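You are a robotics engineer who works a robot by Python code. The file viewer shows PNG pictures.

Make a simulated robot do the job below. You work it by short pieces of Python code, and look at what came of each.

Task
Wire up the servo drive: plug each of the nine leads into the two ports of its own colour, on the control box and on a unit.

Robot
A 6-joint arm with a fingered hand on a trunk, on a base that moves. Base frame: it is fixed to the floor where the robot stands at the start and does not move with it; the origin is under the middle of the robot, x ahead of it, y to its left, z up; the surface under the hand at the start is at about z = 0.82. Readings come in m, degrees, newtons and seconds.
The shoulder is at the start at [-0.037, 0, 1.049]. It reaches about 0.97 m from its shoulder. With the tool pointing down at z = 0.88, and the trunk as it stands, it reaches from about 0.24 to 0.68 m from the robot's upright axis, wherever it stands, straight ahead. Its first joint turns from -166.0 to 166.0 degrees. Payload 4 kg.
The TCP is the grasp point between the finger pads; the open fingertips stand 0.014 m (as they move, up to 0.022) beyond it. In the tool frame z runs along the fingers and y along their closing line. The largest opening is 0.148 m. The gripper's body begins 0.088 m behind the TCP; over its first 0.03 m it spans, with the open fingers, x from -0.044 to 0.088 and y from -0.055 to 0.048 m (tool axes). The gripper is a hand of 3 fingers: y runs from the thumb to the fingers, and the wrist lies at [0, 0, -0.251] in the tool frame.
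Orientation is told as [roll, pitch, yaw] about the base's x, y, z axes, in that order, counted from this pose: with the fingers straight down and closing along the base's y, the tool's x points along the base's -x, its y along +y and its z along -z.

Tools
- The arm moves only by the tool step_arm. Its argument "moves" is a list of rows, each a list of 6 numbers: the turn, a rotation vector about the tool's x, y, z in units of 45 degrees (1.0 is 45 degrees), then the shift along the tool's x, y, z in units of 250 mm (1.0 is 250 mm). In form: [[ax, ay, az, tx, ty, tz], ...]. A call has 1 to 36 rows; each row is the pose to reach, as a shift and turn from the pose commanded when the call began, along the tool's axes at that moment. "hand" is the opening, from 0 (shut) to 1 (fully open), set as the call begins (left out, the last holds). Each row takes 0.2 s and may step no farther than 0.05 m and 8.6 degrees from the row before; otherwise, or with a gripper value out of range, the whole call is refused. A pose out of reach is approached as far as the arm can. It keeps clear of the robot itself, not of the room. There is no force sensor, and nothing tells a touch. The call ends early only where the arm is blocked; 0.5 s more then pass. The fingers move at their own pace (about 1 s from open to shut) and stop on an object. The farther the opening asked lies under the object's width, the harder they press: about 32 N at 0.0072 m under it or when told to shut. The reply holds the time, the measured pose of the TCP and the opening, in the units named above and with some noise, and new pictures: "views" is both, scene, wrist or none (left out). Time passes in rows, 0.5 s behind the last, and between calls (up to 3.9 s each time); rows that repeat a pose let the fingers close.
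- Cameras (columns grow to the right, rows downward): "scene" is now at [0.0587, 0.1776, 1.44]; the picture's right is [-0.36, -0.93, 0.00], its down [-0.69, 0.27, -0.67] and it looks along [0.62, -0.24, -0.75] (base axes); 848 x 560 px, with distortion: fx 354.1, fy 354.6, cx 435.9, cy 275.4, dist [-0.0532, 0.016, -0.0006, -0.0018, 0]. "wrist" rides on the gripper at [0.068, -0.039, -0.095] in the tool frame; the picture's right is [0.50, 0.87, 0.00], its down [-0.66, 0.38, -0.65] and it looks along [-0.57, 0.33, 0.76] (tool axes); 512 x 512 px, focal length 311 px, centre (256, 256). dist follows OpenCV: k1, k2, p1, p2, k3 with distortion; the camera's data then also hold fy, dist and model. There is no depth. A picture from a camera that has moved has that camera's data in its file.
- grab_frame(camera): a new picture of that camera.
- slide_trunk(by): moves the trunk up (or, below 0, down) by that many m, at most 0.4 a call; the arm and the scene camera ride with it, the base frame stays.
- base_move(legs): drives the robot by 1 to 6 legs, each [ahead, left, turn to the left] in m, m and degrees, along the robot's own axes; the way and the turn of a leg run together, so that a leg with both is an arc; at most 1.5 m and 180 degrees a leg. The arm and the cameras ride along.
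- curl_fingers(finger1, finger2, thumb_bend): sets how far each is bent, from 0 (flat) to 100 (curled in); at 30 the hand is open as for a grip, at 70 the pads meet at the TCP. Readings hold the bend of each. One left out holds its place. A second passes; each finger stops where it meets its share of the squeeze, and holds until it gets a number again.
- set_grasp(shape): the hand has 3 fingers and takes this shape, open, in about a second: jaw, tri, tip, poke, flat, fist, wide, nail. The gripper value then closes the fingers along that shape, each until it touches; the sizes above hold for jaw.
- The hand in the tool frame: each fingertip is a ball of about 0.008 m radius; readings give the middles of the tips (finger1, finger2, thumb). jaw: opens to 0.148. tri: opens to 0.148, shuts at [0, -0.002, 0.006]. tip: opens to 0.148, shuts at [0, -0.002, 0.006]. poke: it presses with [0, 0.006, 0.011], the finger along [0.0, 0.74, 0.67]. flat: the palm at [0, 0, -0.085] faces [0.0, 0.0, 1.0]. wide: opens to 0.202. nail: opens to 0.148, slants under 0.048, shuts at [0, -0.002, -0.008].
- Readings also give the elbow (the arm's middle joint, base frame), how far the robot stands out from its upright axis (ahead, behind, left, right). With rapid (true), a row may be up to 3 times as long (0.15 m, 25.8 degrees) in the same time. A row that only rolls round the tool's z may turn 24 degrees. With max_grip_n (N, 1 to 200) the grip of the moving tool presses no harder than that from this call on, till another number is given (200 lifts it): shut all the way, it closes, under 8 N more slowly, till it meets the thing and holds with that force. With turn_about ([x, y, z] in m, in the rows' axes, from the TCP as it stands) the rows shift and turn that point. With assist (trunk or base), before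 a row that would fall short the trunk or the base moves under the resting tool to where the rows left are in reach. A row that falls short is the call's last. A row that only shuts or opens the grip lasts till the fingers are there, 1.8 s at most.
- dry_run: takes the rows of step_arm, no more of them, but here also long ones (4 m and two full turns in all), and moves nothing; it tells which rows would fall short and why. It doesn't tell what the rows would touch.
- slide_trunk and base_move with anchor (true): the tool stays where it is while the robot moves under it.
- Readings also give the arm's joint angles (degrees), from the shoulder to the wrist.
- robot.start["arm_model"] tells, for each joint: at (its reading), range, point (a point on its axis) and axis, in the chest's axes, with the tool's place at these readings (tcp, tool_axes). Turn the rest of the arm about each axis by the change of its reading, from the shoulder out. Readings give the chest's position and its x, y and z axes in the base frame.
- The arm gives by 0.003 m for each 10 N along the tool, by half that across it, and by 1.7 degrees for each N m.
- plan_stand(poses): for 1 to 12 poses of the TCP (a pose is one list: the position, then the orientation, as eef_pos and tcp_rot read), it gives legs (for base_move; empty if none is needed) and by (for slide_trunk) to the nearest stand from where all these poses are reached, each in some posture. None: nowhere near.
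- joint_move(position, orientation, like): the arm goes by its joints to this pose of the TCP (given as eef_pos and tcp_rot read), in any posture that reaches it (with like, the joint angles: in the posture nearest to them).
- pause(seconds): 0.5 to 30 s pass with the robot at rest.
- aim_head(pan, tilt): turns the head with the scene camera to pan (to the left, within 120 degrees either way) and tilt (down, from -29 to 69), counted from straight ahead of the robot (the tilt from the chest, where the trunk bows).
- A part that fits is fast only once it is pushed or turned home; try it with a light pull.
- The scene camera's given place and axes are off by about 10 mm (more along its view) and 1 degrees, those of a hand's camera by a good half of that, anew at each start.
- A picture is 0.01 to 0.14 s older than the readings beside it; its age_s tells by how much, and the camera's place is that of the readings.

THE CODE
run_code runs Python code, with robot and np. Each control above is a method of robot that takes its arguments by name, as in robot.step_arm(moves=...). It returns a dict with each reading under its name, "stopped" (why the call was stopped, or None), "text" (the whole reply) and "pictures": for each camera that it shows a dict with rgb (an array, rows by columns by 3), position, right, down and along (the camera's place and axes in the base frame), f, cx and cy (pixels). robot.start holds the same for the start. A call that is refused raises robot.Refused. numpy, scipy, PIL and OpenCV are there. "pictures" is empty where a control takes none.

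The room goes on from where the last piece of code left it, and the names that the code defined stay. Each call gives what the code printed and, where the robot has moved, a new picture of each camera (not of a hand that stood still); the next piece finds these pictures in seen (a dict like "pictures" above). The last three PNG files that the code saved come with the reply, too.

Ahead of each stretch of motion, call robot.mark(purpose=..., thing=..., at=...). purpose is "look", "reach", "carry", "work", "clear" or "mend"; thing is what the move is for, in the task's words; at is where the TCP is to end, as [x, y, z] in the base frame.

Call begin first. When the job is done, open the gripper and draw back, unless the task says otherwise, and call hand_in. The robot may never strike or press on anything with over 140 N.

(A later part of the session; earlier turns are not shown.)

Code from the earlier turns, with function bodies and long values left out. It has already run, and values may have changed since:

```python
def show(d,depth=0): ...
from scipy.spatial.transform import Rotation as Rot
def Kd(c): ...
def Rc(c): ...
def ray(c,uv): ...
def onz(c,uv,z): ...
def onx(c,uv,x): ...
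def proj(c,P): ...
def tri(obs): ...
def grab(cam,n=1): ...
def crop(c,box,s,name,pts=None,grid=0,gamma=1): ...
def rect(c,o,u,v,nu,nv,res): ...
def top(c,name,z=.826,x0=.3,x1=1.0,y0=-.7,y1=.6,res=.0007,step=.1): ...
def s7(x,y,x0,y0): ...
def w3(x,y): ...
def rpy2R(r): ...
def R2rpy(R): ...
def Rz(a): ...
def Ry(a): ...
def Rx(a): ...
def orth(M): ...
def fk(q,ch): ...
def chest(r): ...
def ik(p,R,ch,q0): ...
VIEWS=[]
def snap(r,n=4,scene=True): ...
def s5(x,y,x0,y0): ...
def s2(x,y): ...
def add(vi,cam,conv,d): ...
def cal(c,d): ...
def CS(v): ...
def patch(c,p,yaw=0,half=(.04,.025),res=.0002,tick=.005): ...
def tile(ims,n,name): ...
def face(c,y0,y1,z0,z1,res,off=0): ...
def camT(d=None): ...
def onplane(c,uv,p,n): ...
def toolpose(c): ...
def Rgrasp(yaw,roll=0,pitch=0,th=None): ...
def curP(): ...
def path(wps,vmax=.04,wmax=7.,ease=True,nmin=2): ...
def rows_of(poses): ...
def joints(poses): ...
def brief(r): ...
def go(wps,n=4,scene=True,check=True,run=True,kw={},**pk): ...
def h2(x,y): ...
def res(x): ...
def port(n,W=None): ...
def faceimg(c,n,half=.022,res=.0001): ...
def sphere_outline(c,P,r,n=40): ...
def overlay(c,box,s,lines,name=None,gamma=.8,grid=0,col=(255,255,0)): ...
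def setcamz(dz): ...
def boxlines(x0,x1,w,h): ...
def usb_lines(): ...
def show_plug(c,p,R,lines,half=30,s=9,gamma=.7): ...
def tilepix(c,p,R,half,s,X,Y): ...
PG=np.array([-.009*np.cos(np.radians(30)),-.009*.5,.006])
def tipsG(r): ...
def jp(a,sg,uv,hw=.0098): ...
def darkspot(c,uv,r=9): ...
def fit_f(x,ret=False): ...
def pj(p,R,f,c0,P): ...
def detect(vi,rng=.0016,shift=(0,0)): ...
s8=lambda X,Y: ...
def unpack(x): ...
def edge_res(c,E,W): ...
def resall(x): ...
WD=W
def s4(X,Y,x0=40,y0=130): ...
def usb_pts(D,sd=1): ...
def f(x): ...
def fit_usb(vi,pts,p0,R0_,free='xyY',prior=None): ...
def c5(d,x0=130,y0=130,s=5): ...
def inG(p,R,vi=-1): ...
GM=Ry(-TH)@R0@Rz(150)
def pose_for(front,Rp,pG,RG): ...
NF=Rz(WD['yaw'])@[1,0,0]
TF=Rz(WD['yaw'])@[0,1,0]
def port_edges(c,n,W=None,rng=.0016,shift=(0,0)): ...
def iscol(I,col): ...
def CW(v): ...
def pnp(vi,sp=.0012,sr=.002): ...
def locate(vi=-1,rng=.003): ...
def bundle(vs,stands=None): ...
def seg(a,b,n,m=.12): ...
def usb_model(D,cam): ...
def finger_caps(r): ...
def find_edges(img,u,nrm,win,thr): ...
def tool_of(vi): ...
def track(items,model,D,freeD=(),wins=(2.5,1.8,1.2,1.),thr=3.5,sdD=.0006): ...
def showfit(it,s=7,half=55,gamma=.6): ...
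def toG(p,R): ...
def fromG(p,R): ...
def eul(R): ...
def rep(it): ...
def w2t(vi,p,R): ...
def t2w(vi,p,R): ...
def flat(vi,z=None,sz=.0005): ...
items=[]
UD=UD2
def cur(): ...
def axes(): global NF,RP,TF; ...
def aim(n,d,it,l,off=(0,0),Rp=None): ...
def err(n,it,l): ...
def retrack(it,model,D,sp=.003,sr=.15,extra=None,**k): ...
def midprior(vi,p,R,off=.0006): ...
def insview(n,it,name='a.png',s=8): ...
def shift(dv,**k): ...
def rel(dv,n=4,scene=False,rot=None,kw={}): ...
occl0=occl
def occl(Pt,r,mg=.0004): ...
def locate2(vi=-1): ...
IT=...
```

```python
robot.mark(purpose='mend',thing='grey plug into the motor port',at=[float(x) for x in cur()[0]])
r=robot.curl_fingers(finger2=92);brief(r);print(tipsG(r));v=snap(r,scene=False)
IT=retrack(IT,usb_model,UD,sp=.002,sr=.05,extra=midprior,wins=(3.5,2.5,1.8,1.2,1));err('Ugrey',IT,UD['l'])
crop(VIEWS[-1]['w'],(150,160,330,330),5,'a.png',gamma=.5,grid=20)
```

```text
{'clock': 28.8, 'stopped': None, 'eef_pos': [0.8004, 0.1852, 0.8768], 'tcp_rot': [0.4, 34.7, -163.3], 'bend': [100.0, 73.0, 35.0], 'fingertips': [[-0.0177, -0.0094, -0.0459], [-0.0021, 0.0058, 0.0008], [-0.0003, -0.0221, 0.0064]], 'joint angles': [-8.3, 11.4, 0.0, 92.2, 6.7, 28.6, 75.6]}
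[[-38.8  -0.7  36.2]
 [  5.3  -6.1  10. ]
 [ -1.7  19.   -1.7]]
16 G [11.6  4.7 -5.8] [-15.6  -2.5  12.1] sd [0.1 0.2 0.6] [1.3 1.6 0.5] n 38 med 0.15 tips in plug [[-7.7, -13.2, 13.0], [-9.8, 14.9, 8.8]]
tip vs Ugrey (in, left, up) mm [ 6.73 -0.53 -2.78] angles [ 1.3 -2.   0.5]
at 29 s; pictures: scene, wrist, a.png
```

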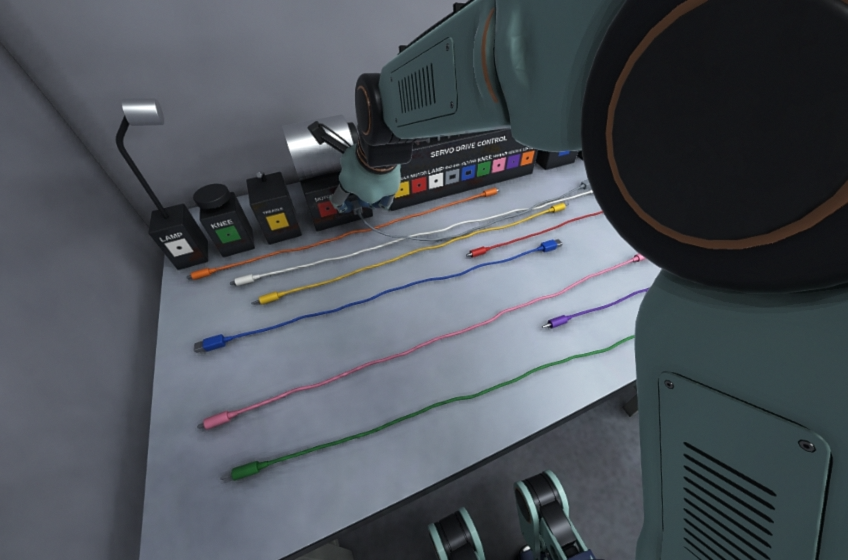

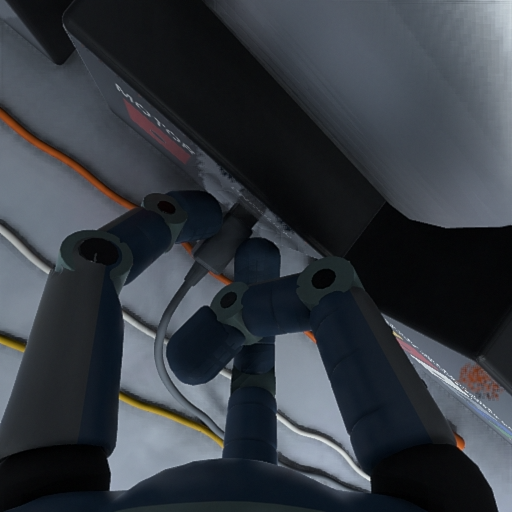

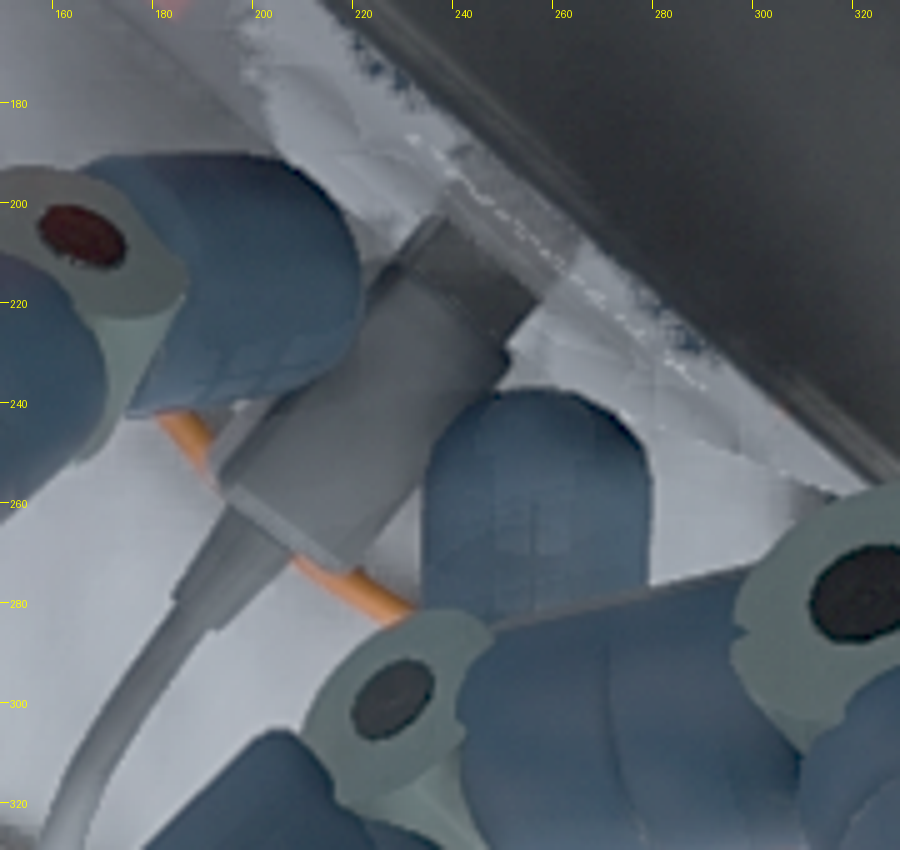

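```python
v=rel([(-.3,1,0),(-.5,2,0)],n=1)
r=robot.curl_fingers(finger2=63);print(tipsG(r));v=snap(r,scene=False)
IT=retrack(IT,usb_model,UD,sp=.002,sr=.05,wins=(3.5,2.5,1.8,1.2,1));err('Ugrey',IT,UD['l'])
tp,tR=cur();print('tips vs port',((tp+np.array(r['fingertips'])[1:]@tR.T-port('Ugrey'))@RP*1000).round(1))
crop(VIEWS[-1]['w'],(150,160,330,330),5,'a.png',gamma=.5,grid=20)
```

```text
locate 17 {} (array([0., 0., 0.]), array([0., 0., 0.]), None)
stopped None moved [0.46 0.49 0.32] asked [-0.5  2.   0. ] tips [[5.3, -6.1, 10.0], [-1.7, 19.0, -1.7]]
[[-38.8  -0.7  36.2]
 [ -1.  -19.4   1.2]
 [ -0.8  19.   -2.1]]
18 G [11.8  4.2 -6.5] [-14.6  -4.5  12.2] sd [0.2 0.3 1.1] [1.5 2.  0.7] n 21 med 0.14 tips in plug [[-16.9, -22.0, 3.6], [-8.8, 15.3, 9.2]]
tip vs Ugrey (in, left, up) mm [ 7.57  1.9  -4.2 ] angles [ 2.3 -4.   0. ]
tips vs port [[-22.2 -20.2  -3.5]
 [-14.7  16.8   4.1]]
at 30 s; pictures: scene, wrist, a.png
```

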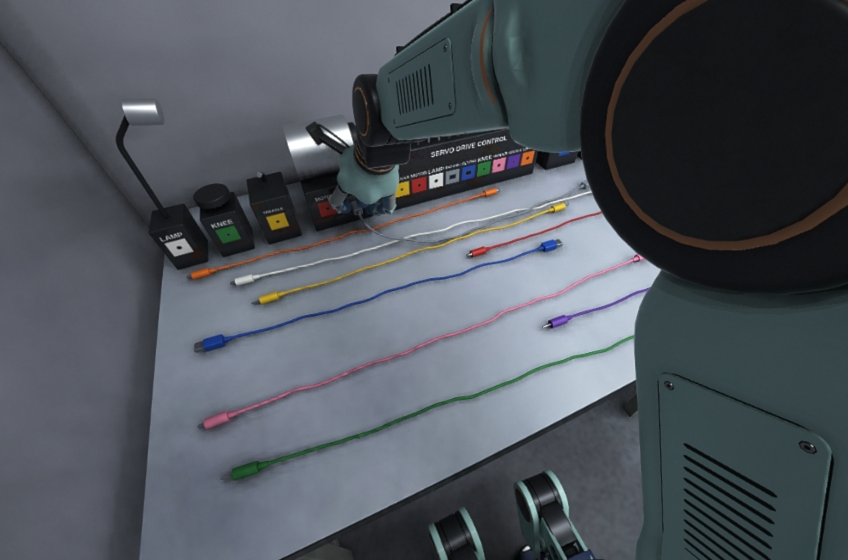

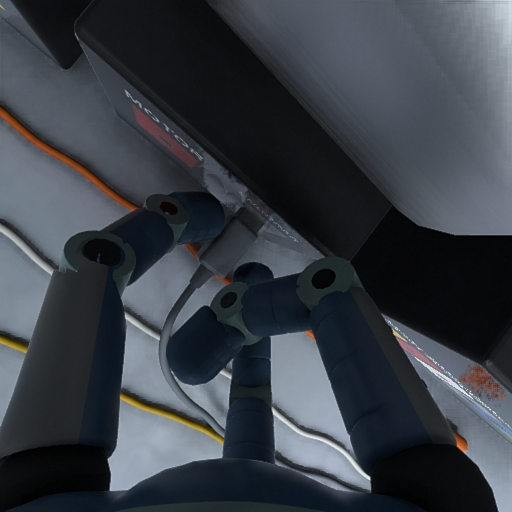

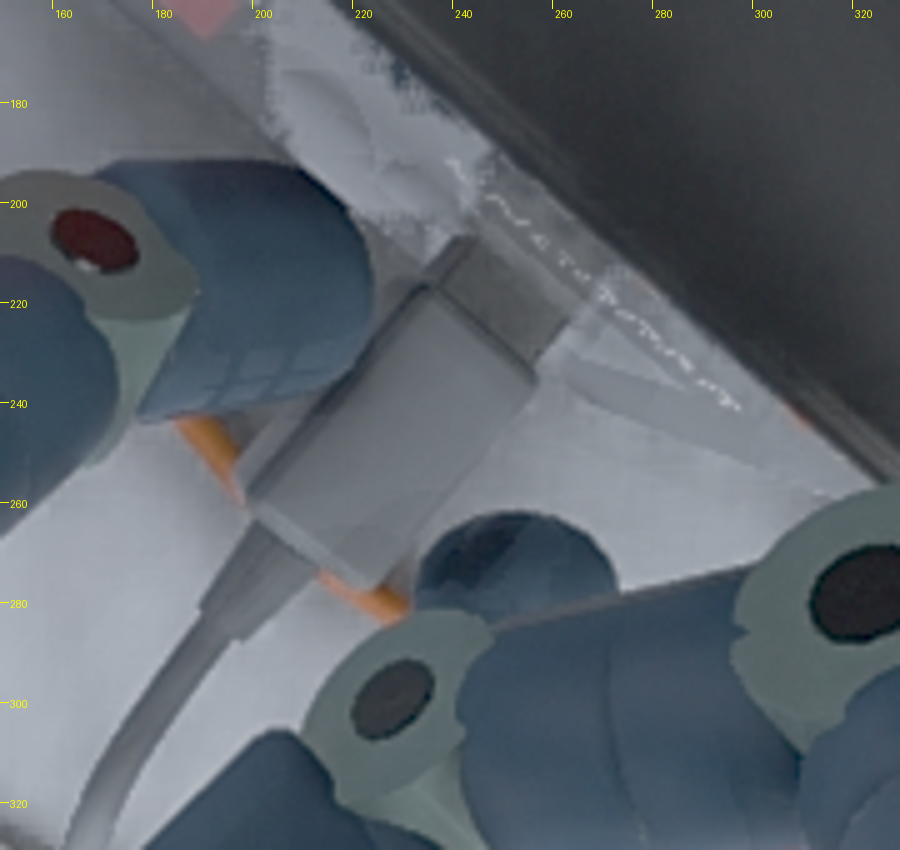

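```python
def tipsP(n,vi=-1):
    vi%=len(VIEWS);tp,tR=tool_of(vi);return ((tp+np.array(VIEWS[vi]['r']['fingertips'])[1:]@tR.T-port(n))@RP*1000).round(1)
v=rel([(-3,.5,0),(-11,1.5,-1),(-20,3,-4),(-25,3.3,-6)],n=2);print(tipsP('Ugrey'))
r=robot.curl_fingers(finger2=69,thumb_bend=65);print(tipsG(r),r['bend']);v=snap(r,scene=False);locate();print(tipsP('Ugrey'))
p,R=w2t(len(VIEWS)-1,port('Ugrey')-NF*.0065,RP)
IT=retrack(dict(p=p,R=R),usb_model,UD,sp=.002,sr=.05,wins=(3.5,2.5,1.8,1.2,1));err('Ugrey',IT,UD['l'])
crop(VIEWS[-1]['w'],(150,110,370,330),5,'a.png',gamma=.5,grid=20)
```

```text
locate 19 {'Cred': 2, 'Cyellow': 4, 'Ugrey': 6, 'Ured': 8} (array([ 0.6 ,  0.64, -0.28]), array([ 0.09, -0.01, -0.05]), 0.18)
stopped None moved [-26.37   3.84  -5.86] asked [-25.    3.3  -6. ] tips [[-1.3, -18.9, -1.3], [-0.6, 19.8, -1.6]]
[[-48.8 -15.2 -11.6]
 [-40.7  21.2  -1.1]]
[[-38.8  -0.7  36.2]
 [  3.4  -8.6   2.4]
 [ -1.2   9.2  10.2]] [100.0, 69.0, 65.0]
locate 20 {'Cred': 2, 'Cyellow': 4, 'Ugrey': 6, 'Ured': 8} (array([ 0.75,  0.65, -0.26]), array([ 0.09, -0.02, -0.06]), 0.16)
[[-41.9  -7.4  -5.4]
 [-42.9   7.9   7.3]]
20 G [36.4  7.3  6.4] [-15.7   0.2   9.3] sd [0.2 0.2 0.5] [0.6 1.5 0.5] n 67 med 0.12 tips in plug [[-35.1, -8.9, -6.8], [-36.8, 6.6, 5.7]]
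tip vs Ugrey (in, left, up) mm [6.36 0.17 0.45] angles [ 1.   1.3 -1.4]
at 33 s; pictures: scene, wrist, a.png
```

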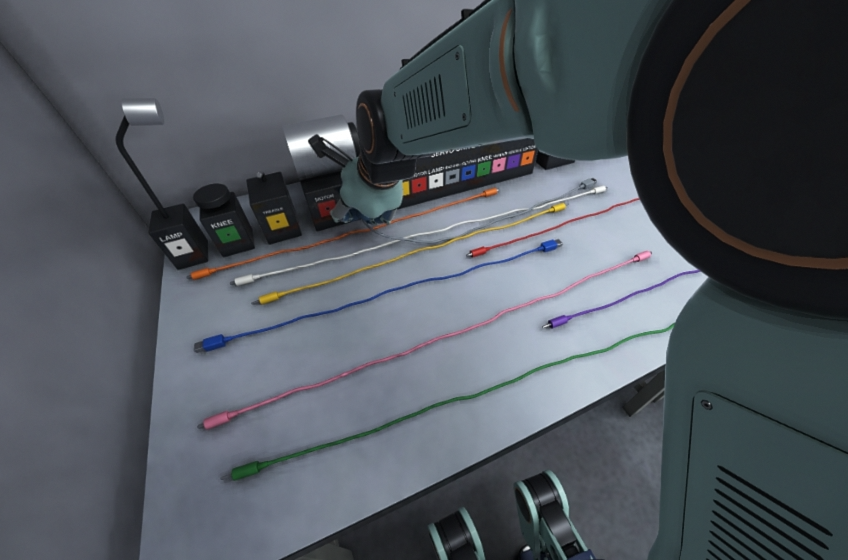

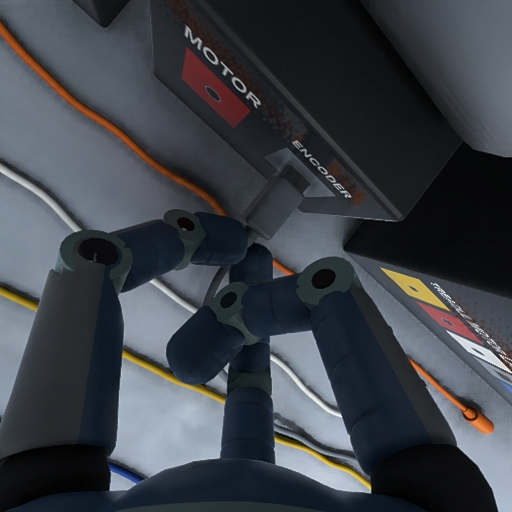

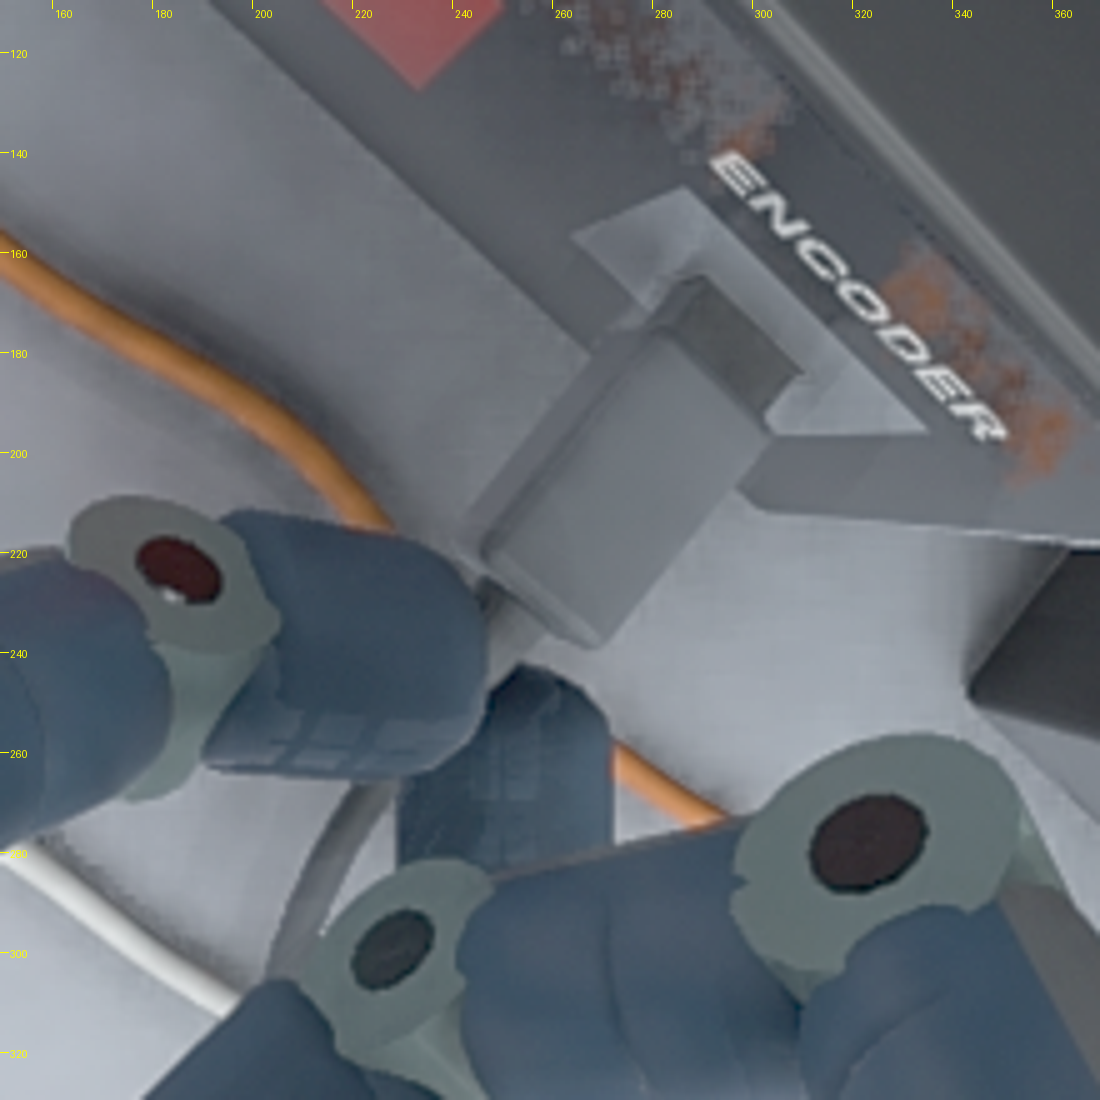

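```python
def seat(n,model,D,guess,name='a.png',**k):
    p,R=w2t(len(VIEWS)-1,port(n)-NF*(D['l']-guess),RP)
    it=retrack(dict(p=p,R=R),model,D,sp=.002,sr=.04,wins=(4,3,2,1.2,1),**k);err(n,it,D['l']);print('tips',tipsP(n).tolist());insview(n,it,name,s=7);return it
robot.mark(purpose='work',thing='grey plug into the motor port',at=[float(x) for x in cur()[0]+NF*.011])
v=rel([(2,0,-.4),(4.5,0,-.7),(7,0,-.7)])
IT=seat('Ugrey',usb_model,UD,.008)
```

```text
locate 21 {'Cyellow': 4, 'Ugrey': 6, 'Ured': 8} (array([-0.88,  1.38,  0.24]), array([ 0.1 ,  0.  , -0.05]), 0.21)
stopped None moved [ 5.39 -0.67  0.26] asked [ 7.   0.  -0.7] tips [[4.5, -10.0, 2.9], [-1.8, 7.7, 10.5]]
21 G [31.7  6.5  4.4] [-16.7  -0.5  11.3] sd [0.3 0.2 0.8] [0.9 2.  0.6] n 41 med 0.41 tips in plug [[-29.9, -10.1, -4.4], [-32.6, 5.5, 8.3]]
tip vs Ugrey (in, left, up) mm [ 7.02  0.53 -0.85] angles [0.1 0.1 0.3]
tips [[-35.7, -9.7, -5.2], [-38.4, 5.8, 7.5]]
at 34 s; pictures: scene, wrist, a.png
```

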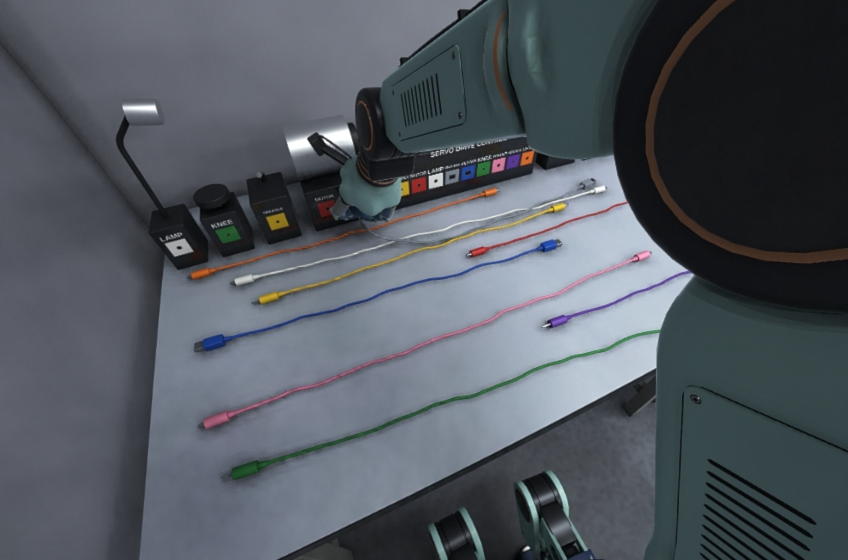

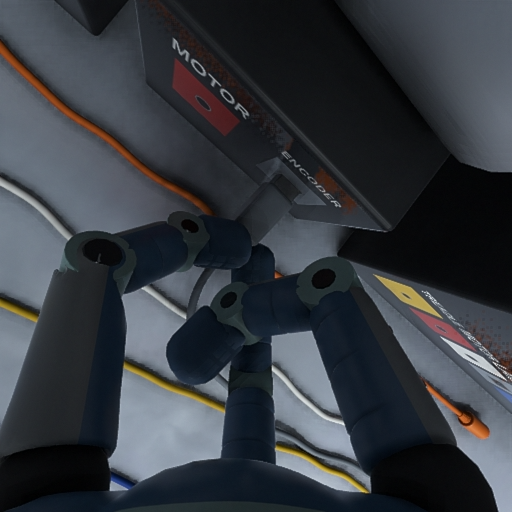

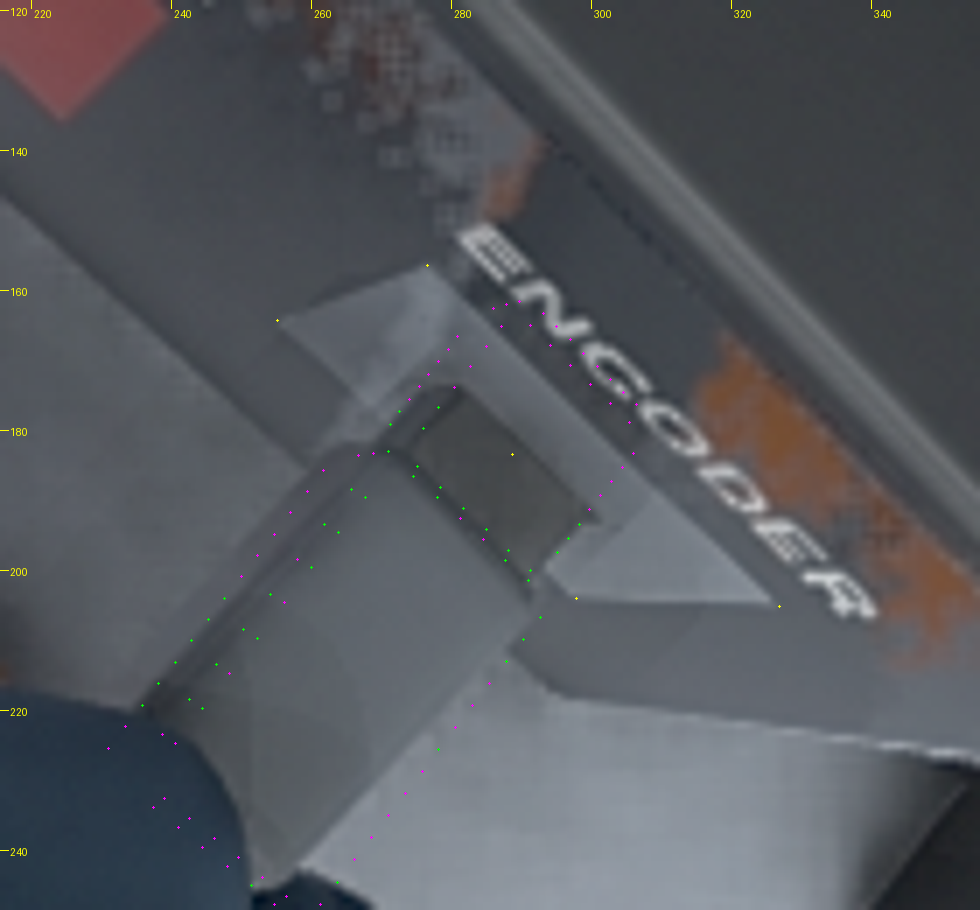

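```python
best=[]
for yw,pt in[(-4,0),(-2,3),(-4,-3),(0,4)]:
    Rp=RP@Rz(yw)@Ry(pt);p,R=w2t(len(VIEWS)-1,port('Ugrey')-Rp[:,0]*.0063,Rp)
    vi=len(VIEWS)-1
    def ex(vi,p,R):
        pw,Rw=t2w(vi,p,R);t=((port('Ugrey')-pw)@NF)/(Rw[:,0]@NF);q=(pw+Rw[:,0]*t-port('Ugrey'))@RP;return q[1:]/.0004
    it=retrack(dict(p=p,R=R),usb_model,UD,sp=.003,sr=.1,extra=ex);err('Ugrey',it,UD['l']);best.append(it)
tile([showfit(b,s=7,half=50) for b in best],2,'a.png')
```

```text
21 G [32.1  6.7  4.3] [-11.6  -9.5   9.5] sd [0.2 0.1 0.4] [0.9 2.2 0.9] n 57 med 0.27 tips in plug [[-29.8, -12.4, 1.1], [-31.8, 4.1, 12.7]]
tip vs Ugrey (in, left, up) mm [ 7.29 -0.33  0.83] angles [ 5.4 -8.  -4. ]
21 G [30.7  6.7  5.2] [-16.    1.    9.9] sd [0.4 0.2 0.5] [1.  2.8 0.8] n 40 med 0.37 tips in plug [[-28.6, -10.8, -6.0], [-31.9, 5.0, 6.3]]
tip vs Ugrey (in, left, up) mm [ 6.04  0.45 -0.34] angles [ 0.9  1.9 -0.6]
21 G [32.4  6.6  4.1] [-11.1 -11.5  11.1] sd [0.2 0.1 0.4] [0.8 2.1 0.9] n 56 med 0.23 tips in plug [[-30.2, -11.7, 2.7], [-31.4, 5.0, 14.1]]
tip vs Ugrey (in, left, up) mm [ 7.45 -0.15  1.16] angles [  6.1 -10.3  -3.1]
21 G [30.3  7.2  6.1] [-16.5   7.8   6.4] sd [0.4 0.1 0.5] [1.  2.  0.6] n 47 med 0.35 tips in plug [[-26.9, -11.6, -10.7], [-32.1, 3.9, 1.2]]
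tip vs Ugrey (in, left, up) mm [ 5.59  0.4  -1.06] angles [ 0.5  9.5 -1.9]
at 34 s; pictures: a.png
```

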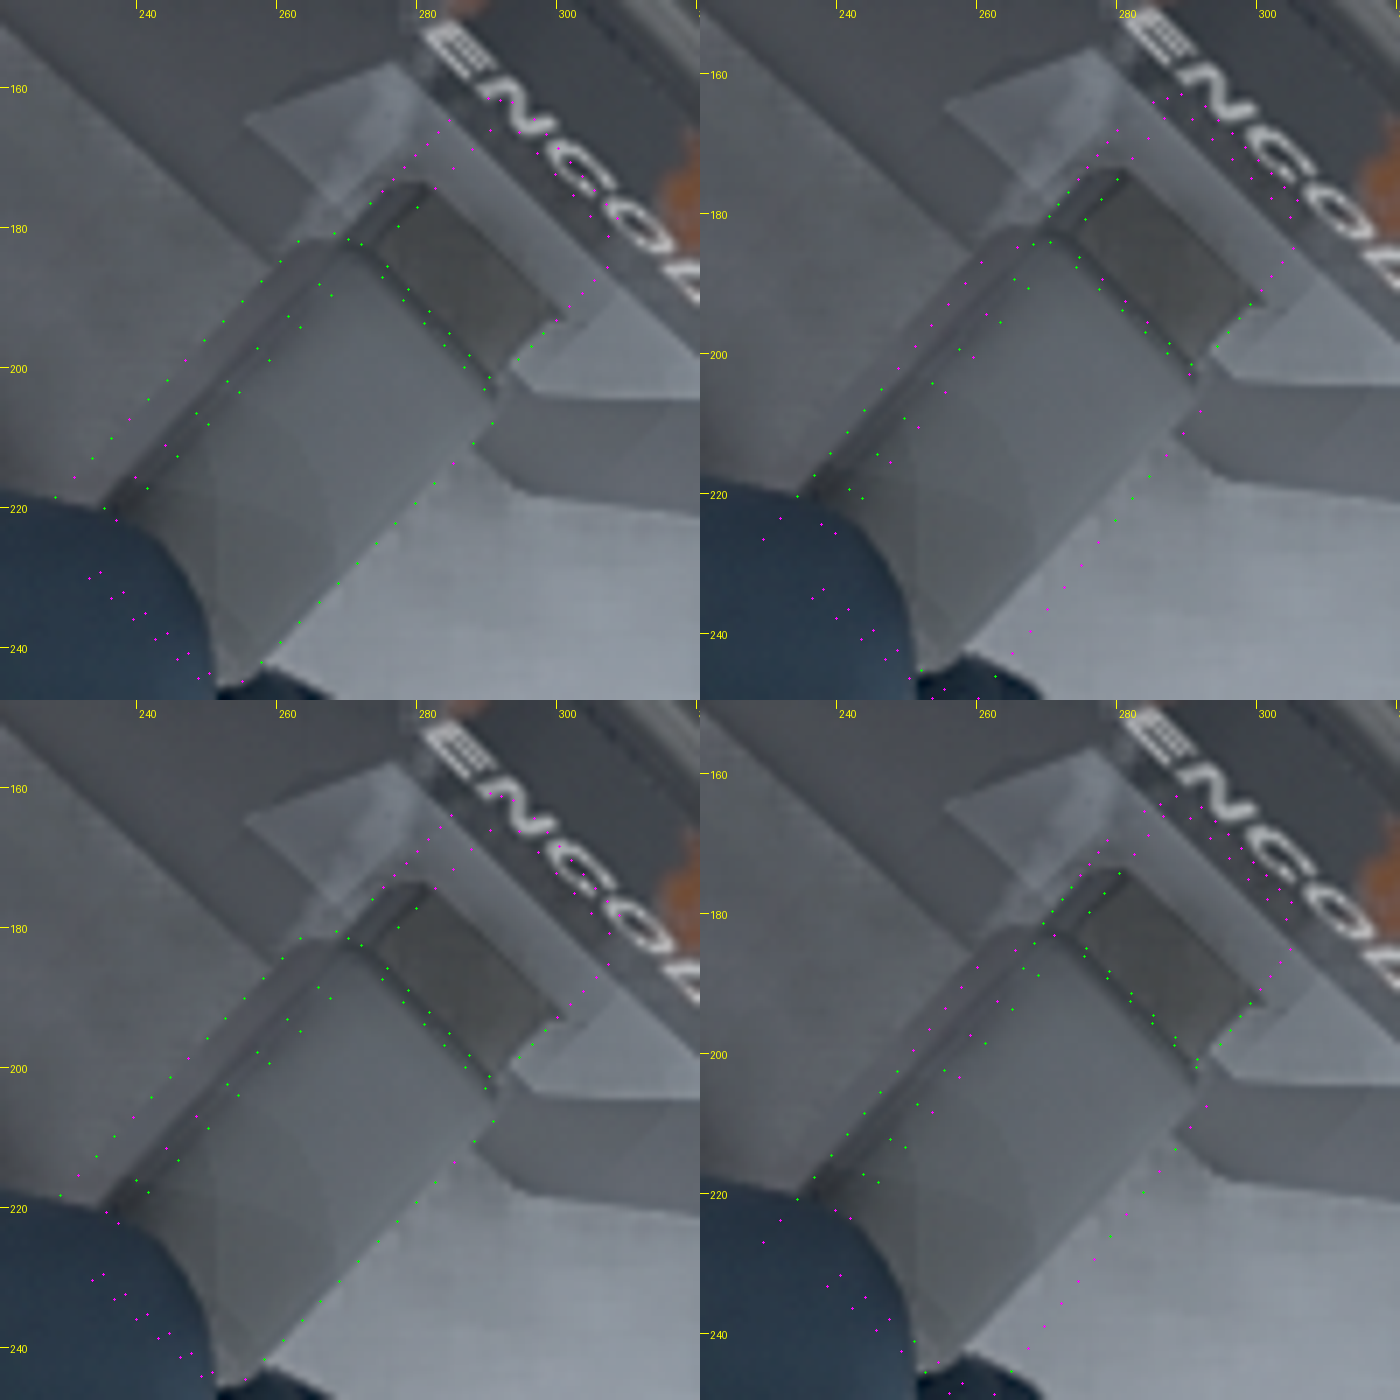

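```python
def seat(n,model,D,guess,name='a.png',starts=((0,0),),**k):
    vi=len(VIEWS)-1
    def ex(vi,p,R):
        pw,Rw=t2w(vi,p,R);t=((port(n)-pw)@NF)/(Rw[:,0]@NF);q=(pw+Rw[:,0]*t-port(n))@RP;return q[1:]/.0006
    B=[]
    for g in np.atleast_1d(guess):
      for yw,pt in starts:
        Rp=RP@Rz(yw)@Ry(pt);p,R=w2t(vi,port(n)-Rp[:,0]*(D['l']-g),Rp)
        it=dict(vi=vi,p=p,R=R,prior=lambda p,R,p0=p,R0_=R:np.r_[(p-p0)/.003,Rot.from_matrix(R0_.T@R).as_rotvec()/.1,ex(vi,p,R)])
        track([it],model,D,wins=(3,2,1.3,1),**k);B.append(((it['w']*np.exp(-it['e']**2/.5)).sum(),len(B),it))
    it=max(B)[2];rep(it);err(n,it,D['l']);print('tips',tipsP(n).tolist());insview(n,it,name,s=7);return it
robot.mark(purpose='mend',thing='grey plug into the motor port',at=[float(x) for x in cur()[0]])
r=robot.curl_fingers(finger2=62,thumb_bend=57);print(tipsG(r),r['bend'],r['fingertips']);v=snap(r,scene=False);locate()
IT=seat('Ugrey',usb_model,UD,.0065,starts=((0,0),(-3,-8),(-2,-4)))
```

```text
[[-38.8  -0.7  36.2]
 [ -1.2 -20.2  -1.5]
 [ -6.7  21.5   4.4]] [100.0, 62.0, 57.0] [[-0.0177, -0.0094, -0.0459], [-0.0195, 0.0121, 0.0065], [0.0004, -0.0246, -0.0015]]
locate 22 {'Cyellow': 4, 'Ugrey': 6, 'Ured': 8} (array([0.5 , 0.53, 0.25]), array([ 0.05,  0.  , -0.01]), 0.19)
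22 G [28.8  6.6  7.7] [-16.4  -3.3   7.6] sd [0.2 0.1 0.4] [0.6 1.7 0.5] n 73 med 0.17 tips in plug [[-33.7, -19.6, -13.4], [-33.3, 19.1, 4.1]]
tip vs Ugrey (in, left, up) mm [ 6.5  -0.03  0.42] angles [ 0.4 -1.5 -4. ]
tips [[-40.9, -16.3, -14.3], [-38.3, 22.2, 3.5]]
at 35 s; pictures: scene, wrist, a.png
```

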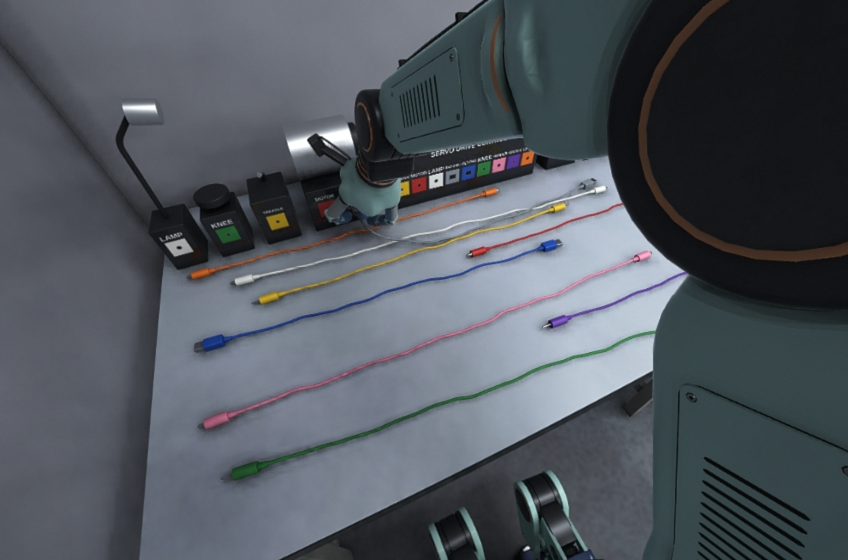

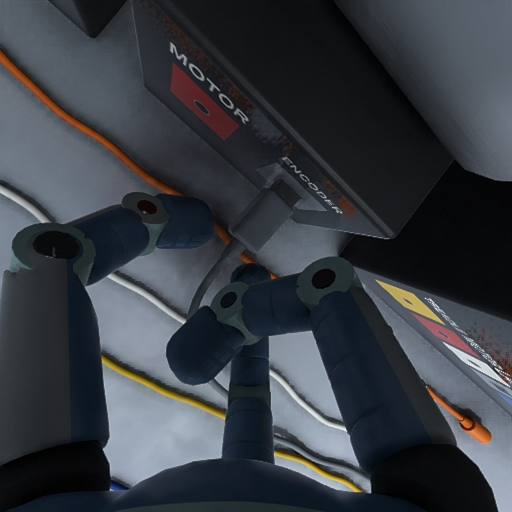

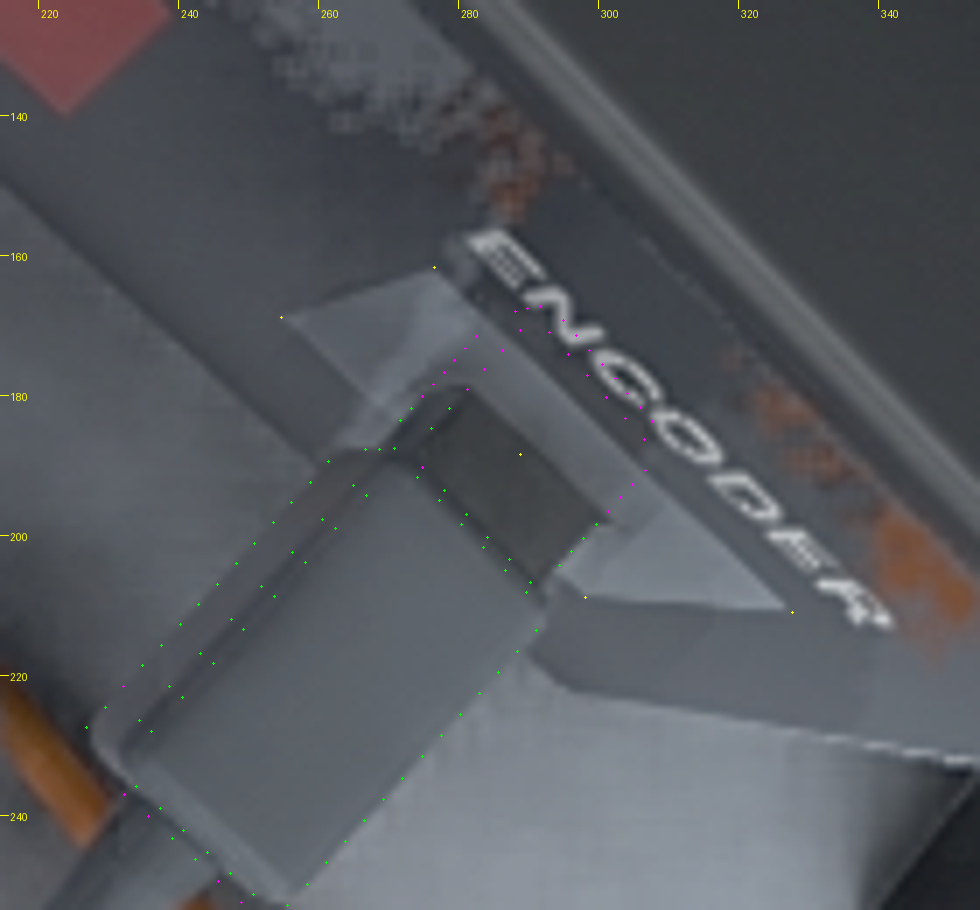

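```python
def set_frame(th,f2,theta):
    global PG,GM
    th,f2=np.array(th),np.array(f2);PG=(th+f2)/2;y=(th-f2)/np.linalg.norm(th-f2);z=np.array([0,0,1.]);e1=z-(z@y)*y;e1/=np.linalg.norm(e1);e2=np.cross(y,e1)
    if e2[0]<0: e2=-e2
    x=np.cos(np.radians(theta))*e2+np.sin(np.radians(theta))*e1;GM=np.array([x,y,np.cross(x,y)])
def tipsG(r): return ((np.array(r['fingertips'])-PG)@GM.T*1000).round(1)
def Rgrasp(yaw,roll=0,pitch=0): return Rz(yaw)@Ry(-pitch)@Rx(roll)@GM
set_frame([0.0002,-.016,-.0016],[-.012,.007,.005],36);print(GM,tipsG(VIEWS[-1]['r']))
pw,Rw=t2w(IT['vi'],IT['p'],IT['R']);c=pw-Rw[:,0]*.0205
v=go([(c-NF*.009+TF*0,Rgrasp(WD['yaw'])),(c-TF*.0008,Rgrasp(WD['yaw']))],vmax=.008,wmax=6,scene=False);locate()
IT=seat('Ugrey',usb_model,UD,.0065,starts=((-4,-1.5),))
```

```text
[[ 0.7824  0.2515  0.5698]
 [ 0.4542 -0.8563 -0.2457]
 [ 0.4261  0.4511 -0.7842]] [[-37.6  10.5  30.1]
 [ -3.7 -21.6  -2.1]
 [ -1.9  20.9  -3.9]]
8 rows; q min [-21.   9.  92. -48.  26.  80.] max [-10.  14.  97.   2.  40. 116.] err 0.0
{'clock': 37.1, 'stopped': None, 'eef_pos': [0.7907, 0.1916, 0.8708], 'tcp_rot': [29.6, 24.8, -147.7], 'bend': [100.0, 62.0, 58.0], 'fingertips': [[-0.0177, -0.0094, -0.0459], [-0.0195, 0.0121, 0.0065], [-0.0006, -0.025, 0.0]], 'joint angles': [-21.0, 13.7, 0.0, 91.8, -47.1, 40.3, 114.5]}
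miss mm [-0.58 -2.11  0.19] deg [ 0.01  0.48 -0.43]
locate 23 {'Ugrey': 4, 'Ured': 6} (array([-0.38,  0.25,  0.07]), array([ 0.02,  0.03, -0.05]), 0.07)
23 G [21.3  1.4  0.2] [ 4.8  0.7 -6.3] sd [0.2 0.4 0.3] [0.5 1.1 1.2] n 70 med 0.25 tips in plug [[-22.3, -25.7, -0.4], [-25.2, 15.8, -7.6]]
tip vs Ugrey (in, left, up) mm [ 6.39 -0.57 -0.39] angles [ 4.8  1.2 -6.7]
tips [[-31.6, -21.9, -2.2], [-29.6, 20.1, -5.8]]
at 37 s; pictures: scene, wrist, a.png
```

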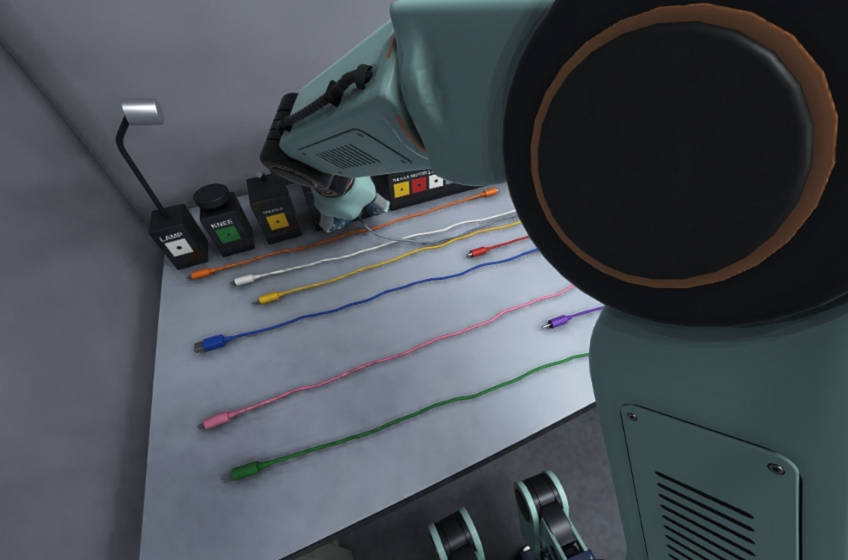

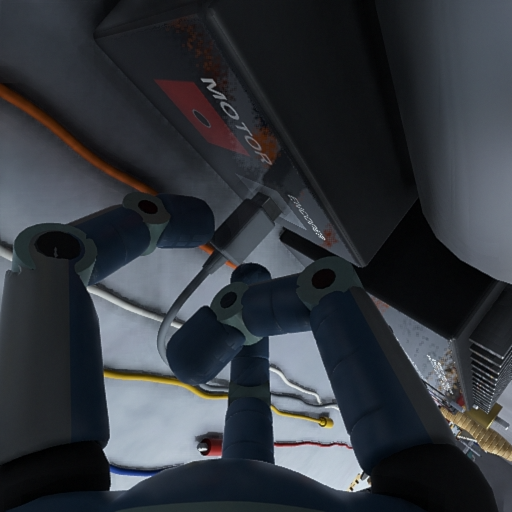

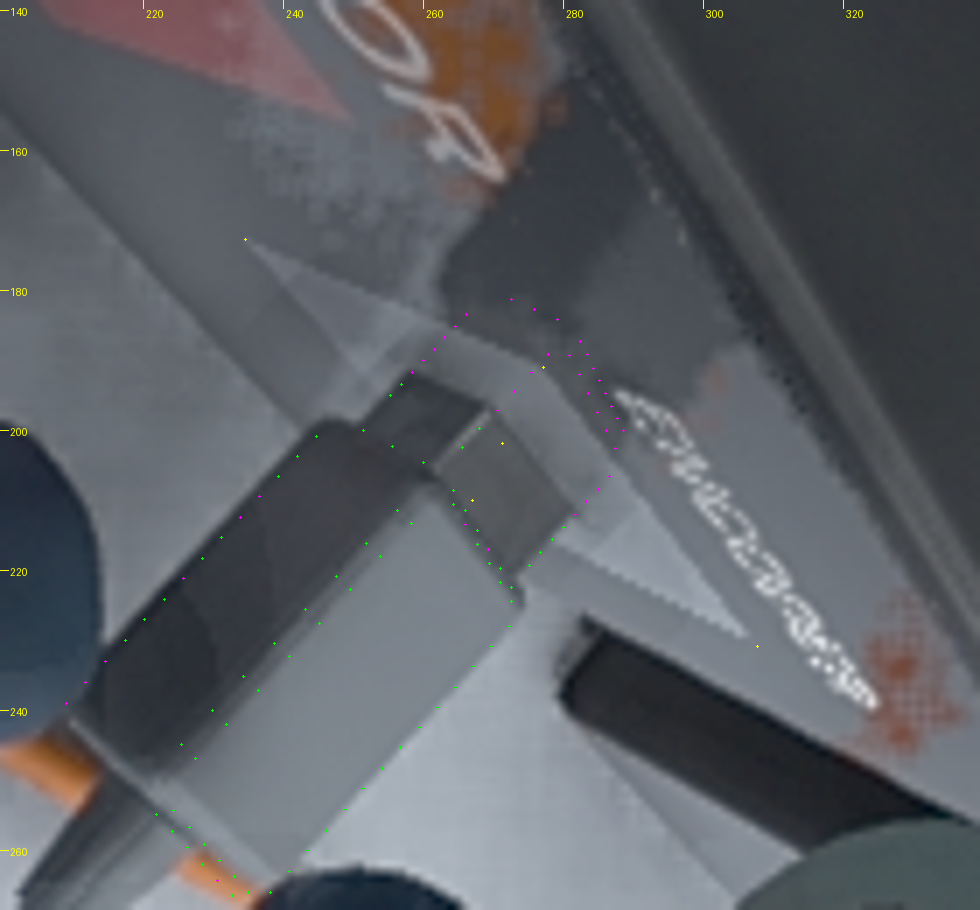

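```python
r=robot.curl_fingers(finger2=78,thumb_bend=75);print(tipsG(r),r['bend'],r['fingertips']);v=snap(r,scene=False);locate()
IT=seat('Ugrey',usb_model,UD,.0065,starts=((-4,-1.5),(0,0)))
```

```text
[[-37.6  10.5  30.1]
 [  3.8 -17.9   4. ]
 [  3.8   6.7  -0. ]] [100.0, 66.0, 68.0] [[-0.0177, -0.0094, -0.0459], [-0.0093, 0.0136, 0.0051], [0.0001, -0.0093, 0.0022]]
locate 24 {'Ugrey': 8, 'Ured': 8} (array([-0.86,  0.36,  0.58]), array([ 0.05,  0.07, -0.07]), 0.15)
24 G [24.1 -3.6  1.3] [1.9 2.  6.7] sd [0.1 0.3 0.3] [1.  1.3 1.2] n 40 med 0.22 tips in plug [[-21.9, -11.8, 2.3], [-18.9, 12.5, -2.4]]
tip vs Ugrey (in, left, up) mm [ 6.77  0.53 -0.31] angles [2.2 2.3 6.7]
tips [[-26.2, -15.2, 3.0], [-26.2, 9.4, -1.0]]
at 38 s; pictures: scene, wrist, a.png
```

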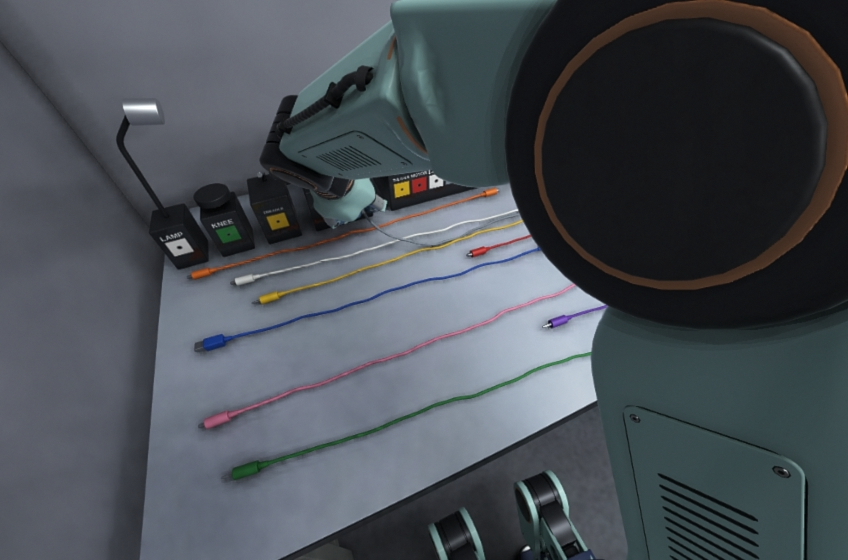

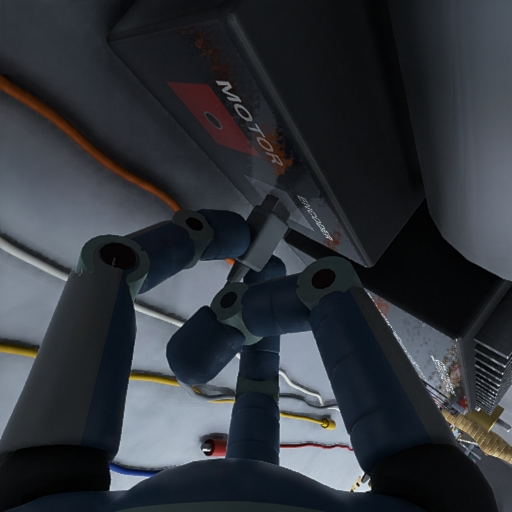

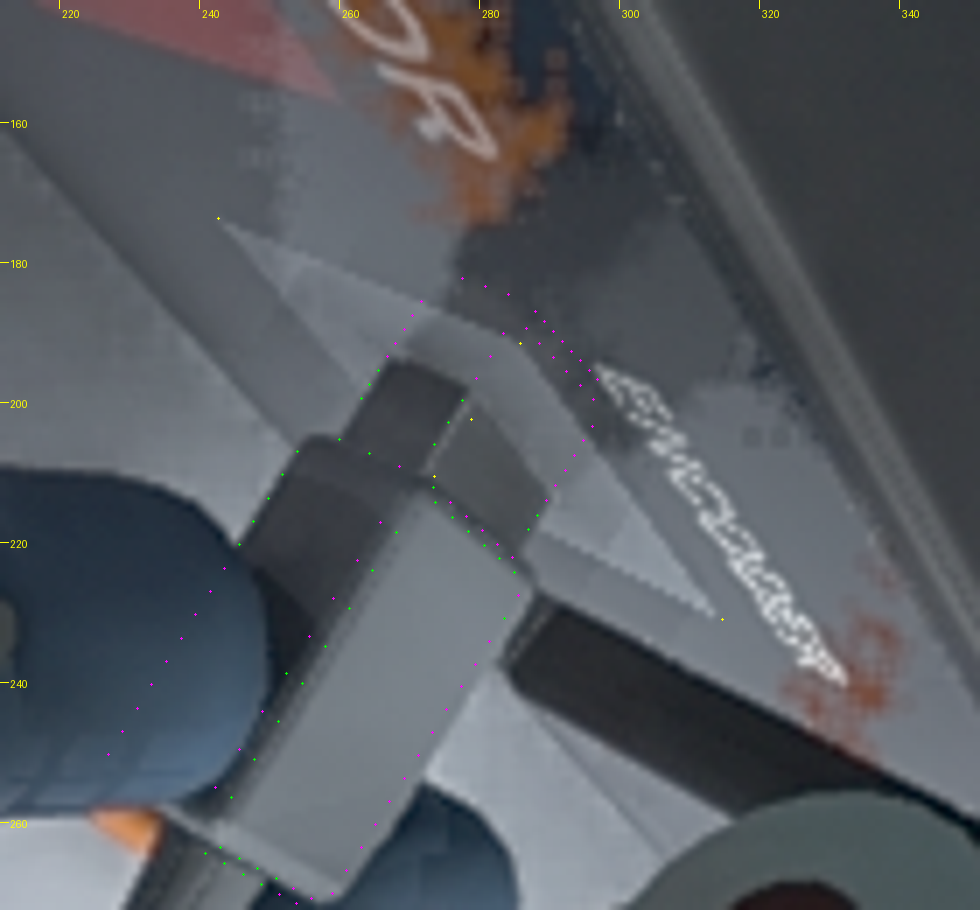

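```python
robot.mark(purpose='work',thing='grey plug into the motor port',at=[float(x) for x in cur()[0]+NF*.008])
v=rel([(0,2.5,0),(.5,4.5,0),(3,4.8,0),(6,4.8,0)])
IT=seat('Ugrey',usb_model,UD,[.0065,.009,.0115],starts=((0,0),(3,0)))
```

```text
locate 25 {'Ured': 4} (array([0.86, 0.19, 0.19]), array([0.02, 0.01, 0.  ]), 0.1)
stopped None moved [4.34 4.06 0.5 ] asked [6.  4.8 0. ] tips [[2.2, -19.9, 2.9], [3.0, 5.4, 0.6]]
25 G [22.1 -6.9  1.5] [-2.8  4.5  0.6] sd [0.2 0.4 0.4] [0.8 1.5 1.2] n 41 med 0.24 tips in plug [[-20.1, -12.8, -0.8], [-18.9, 12.6, -1.8]]
tip vs Ugrey (in, left, up) mm [ 9.21 -0.24 -0.39] angles [-2.8  5.2  0.3]
tips [[-23.5, -13.2, 2.4], [-22.6, 12.1, 0.1]]
at 39 s; pictures: scene, wrist, a.png
```

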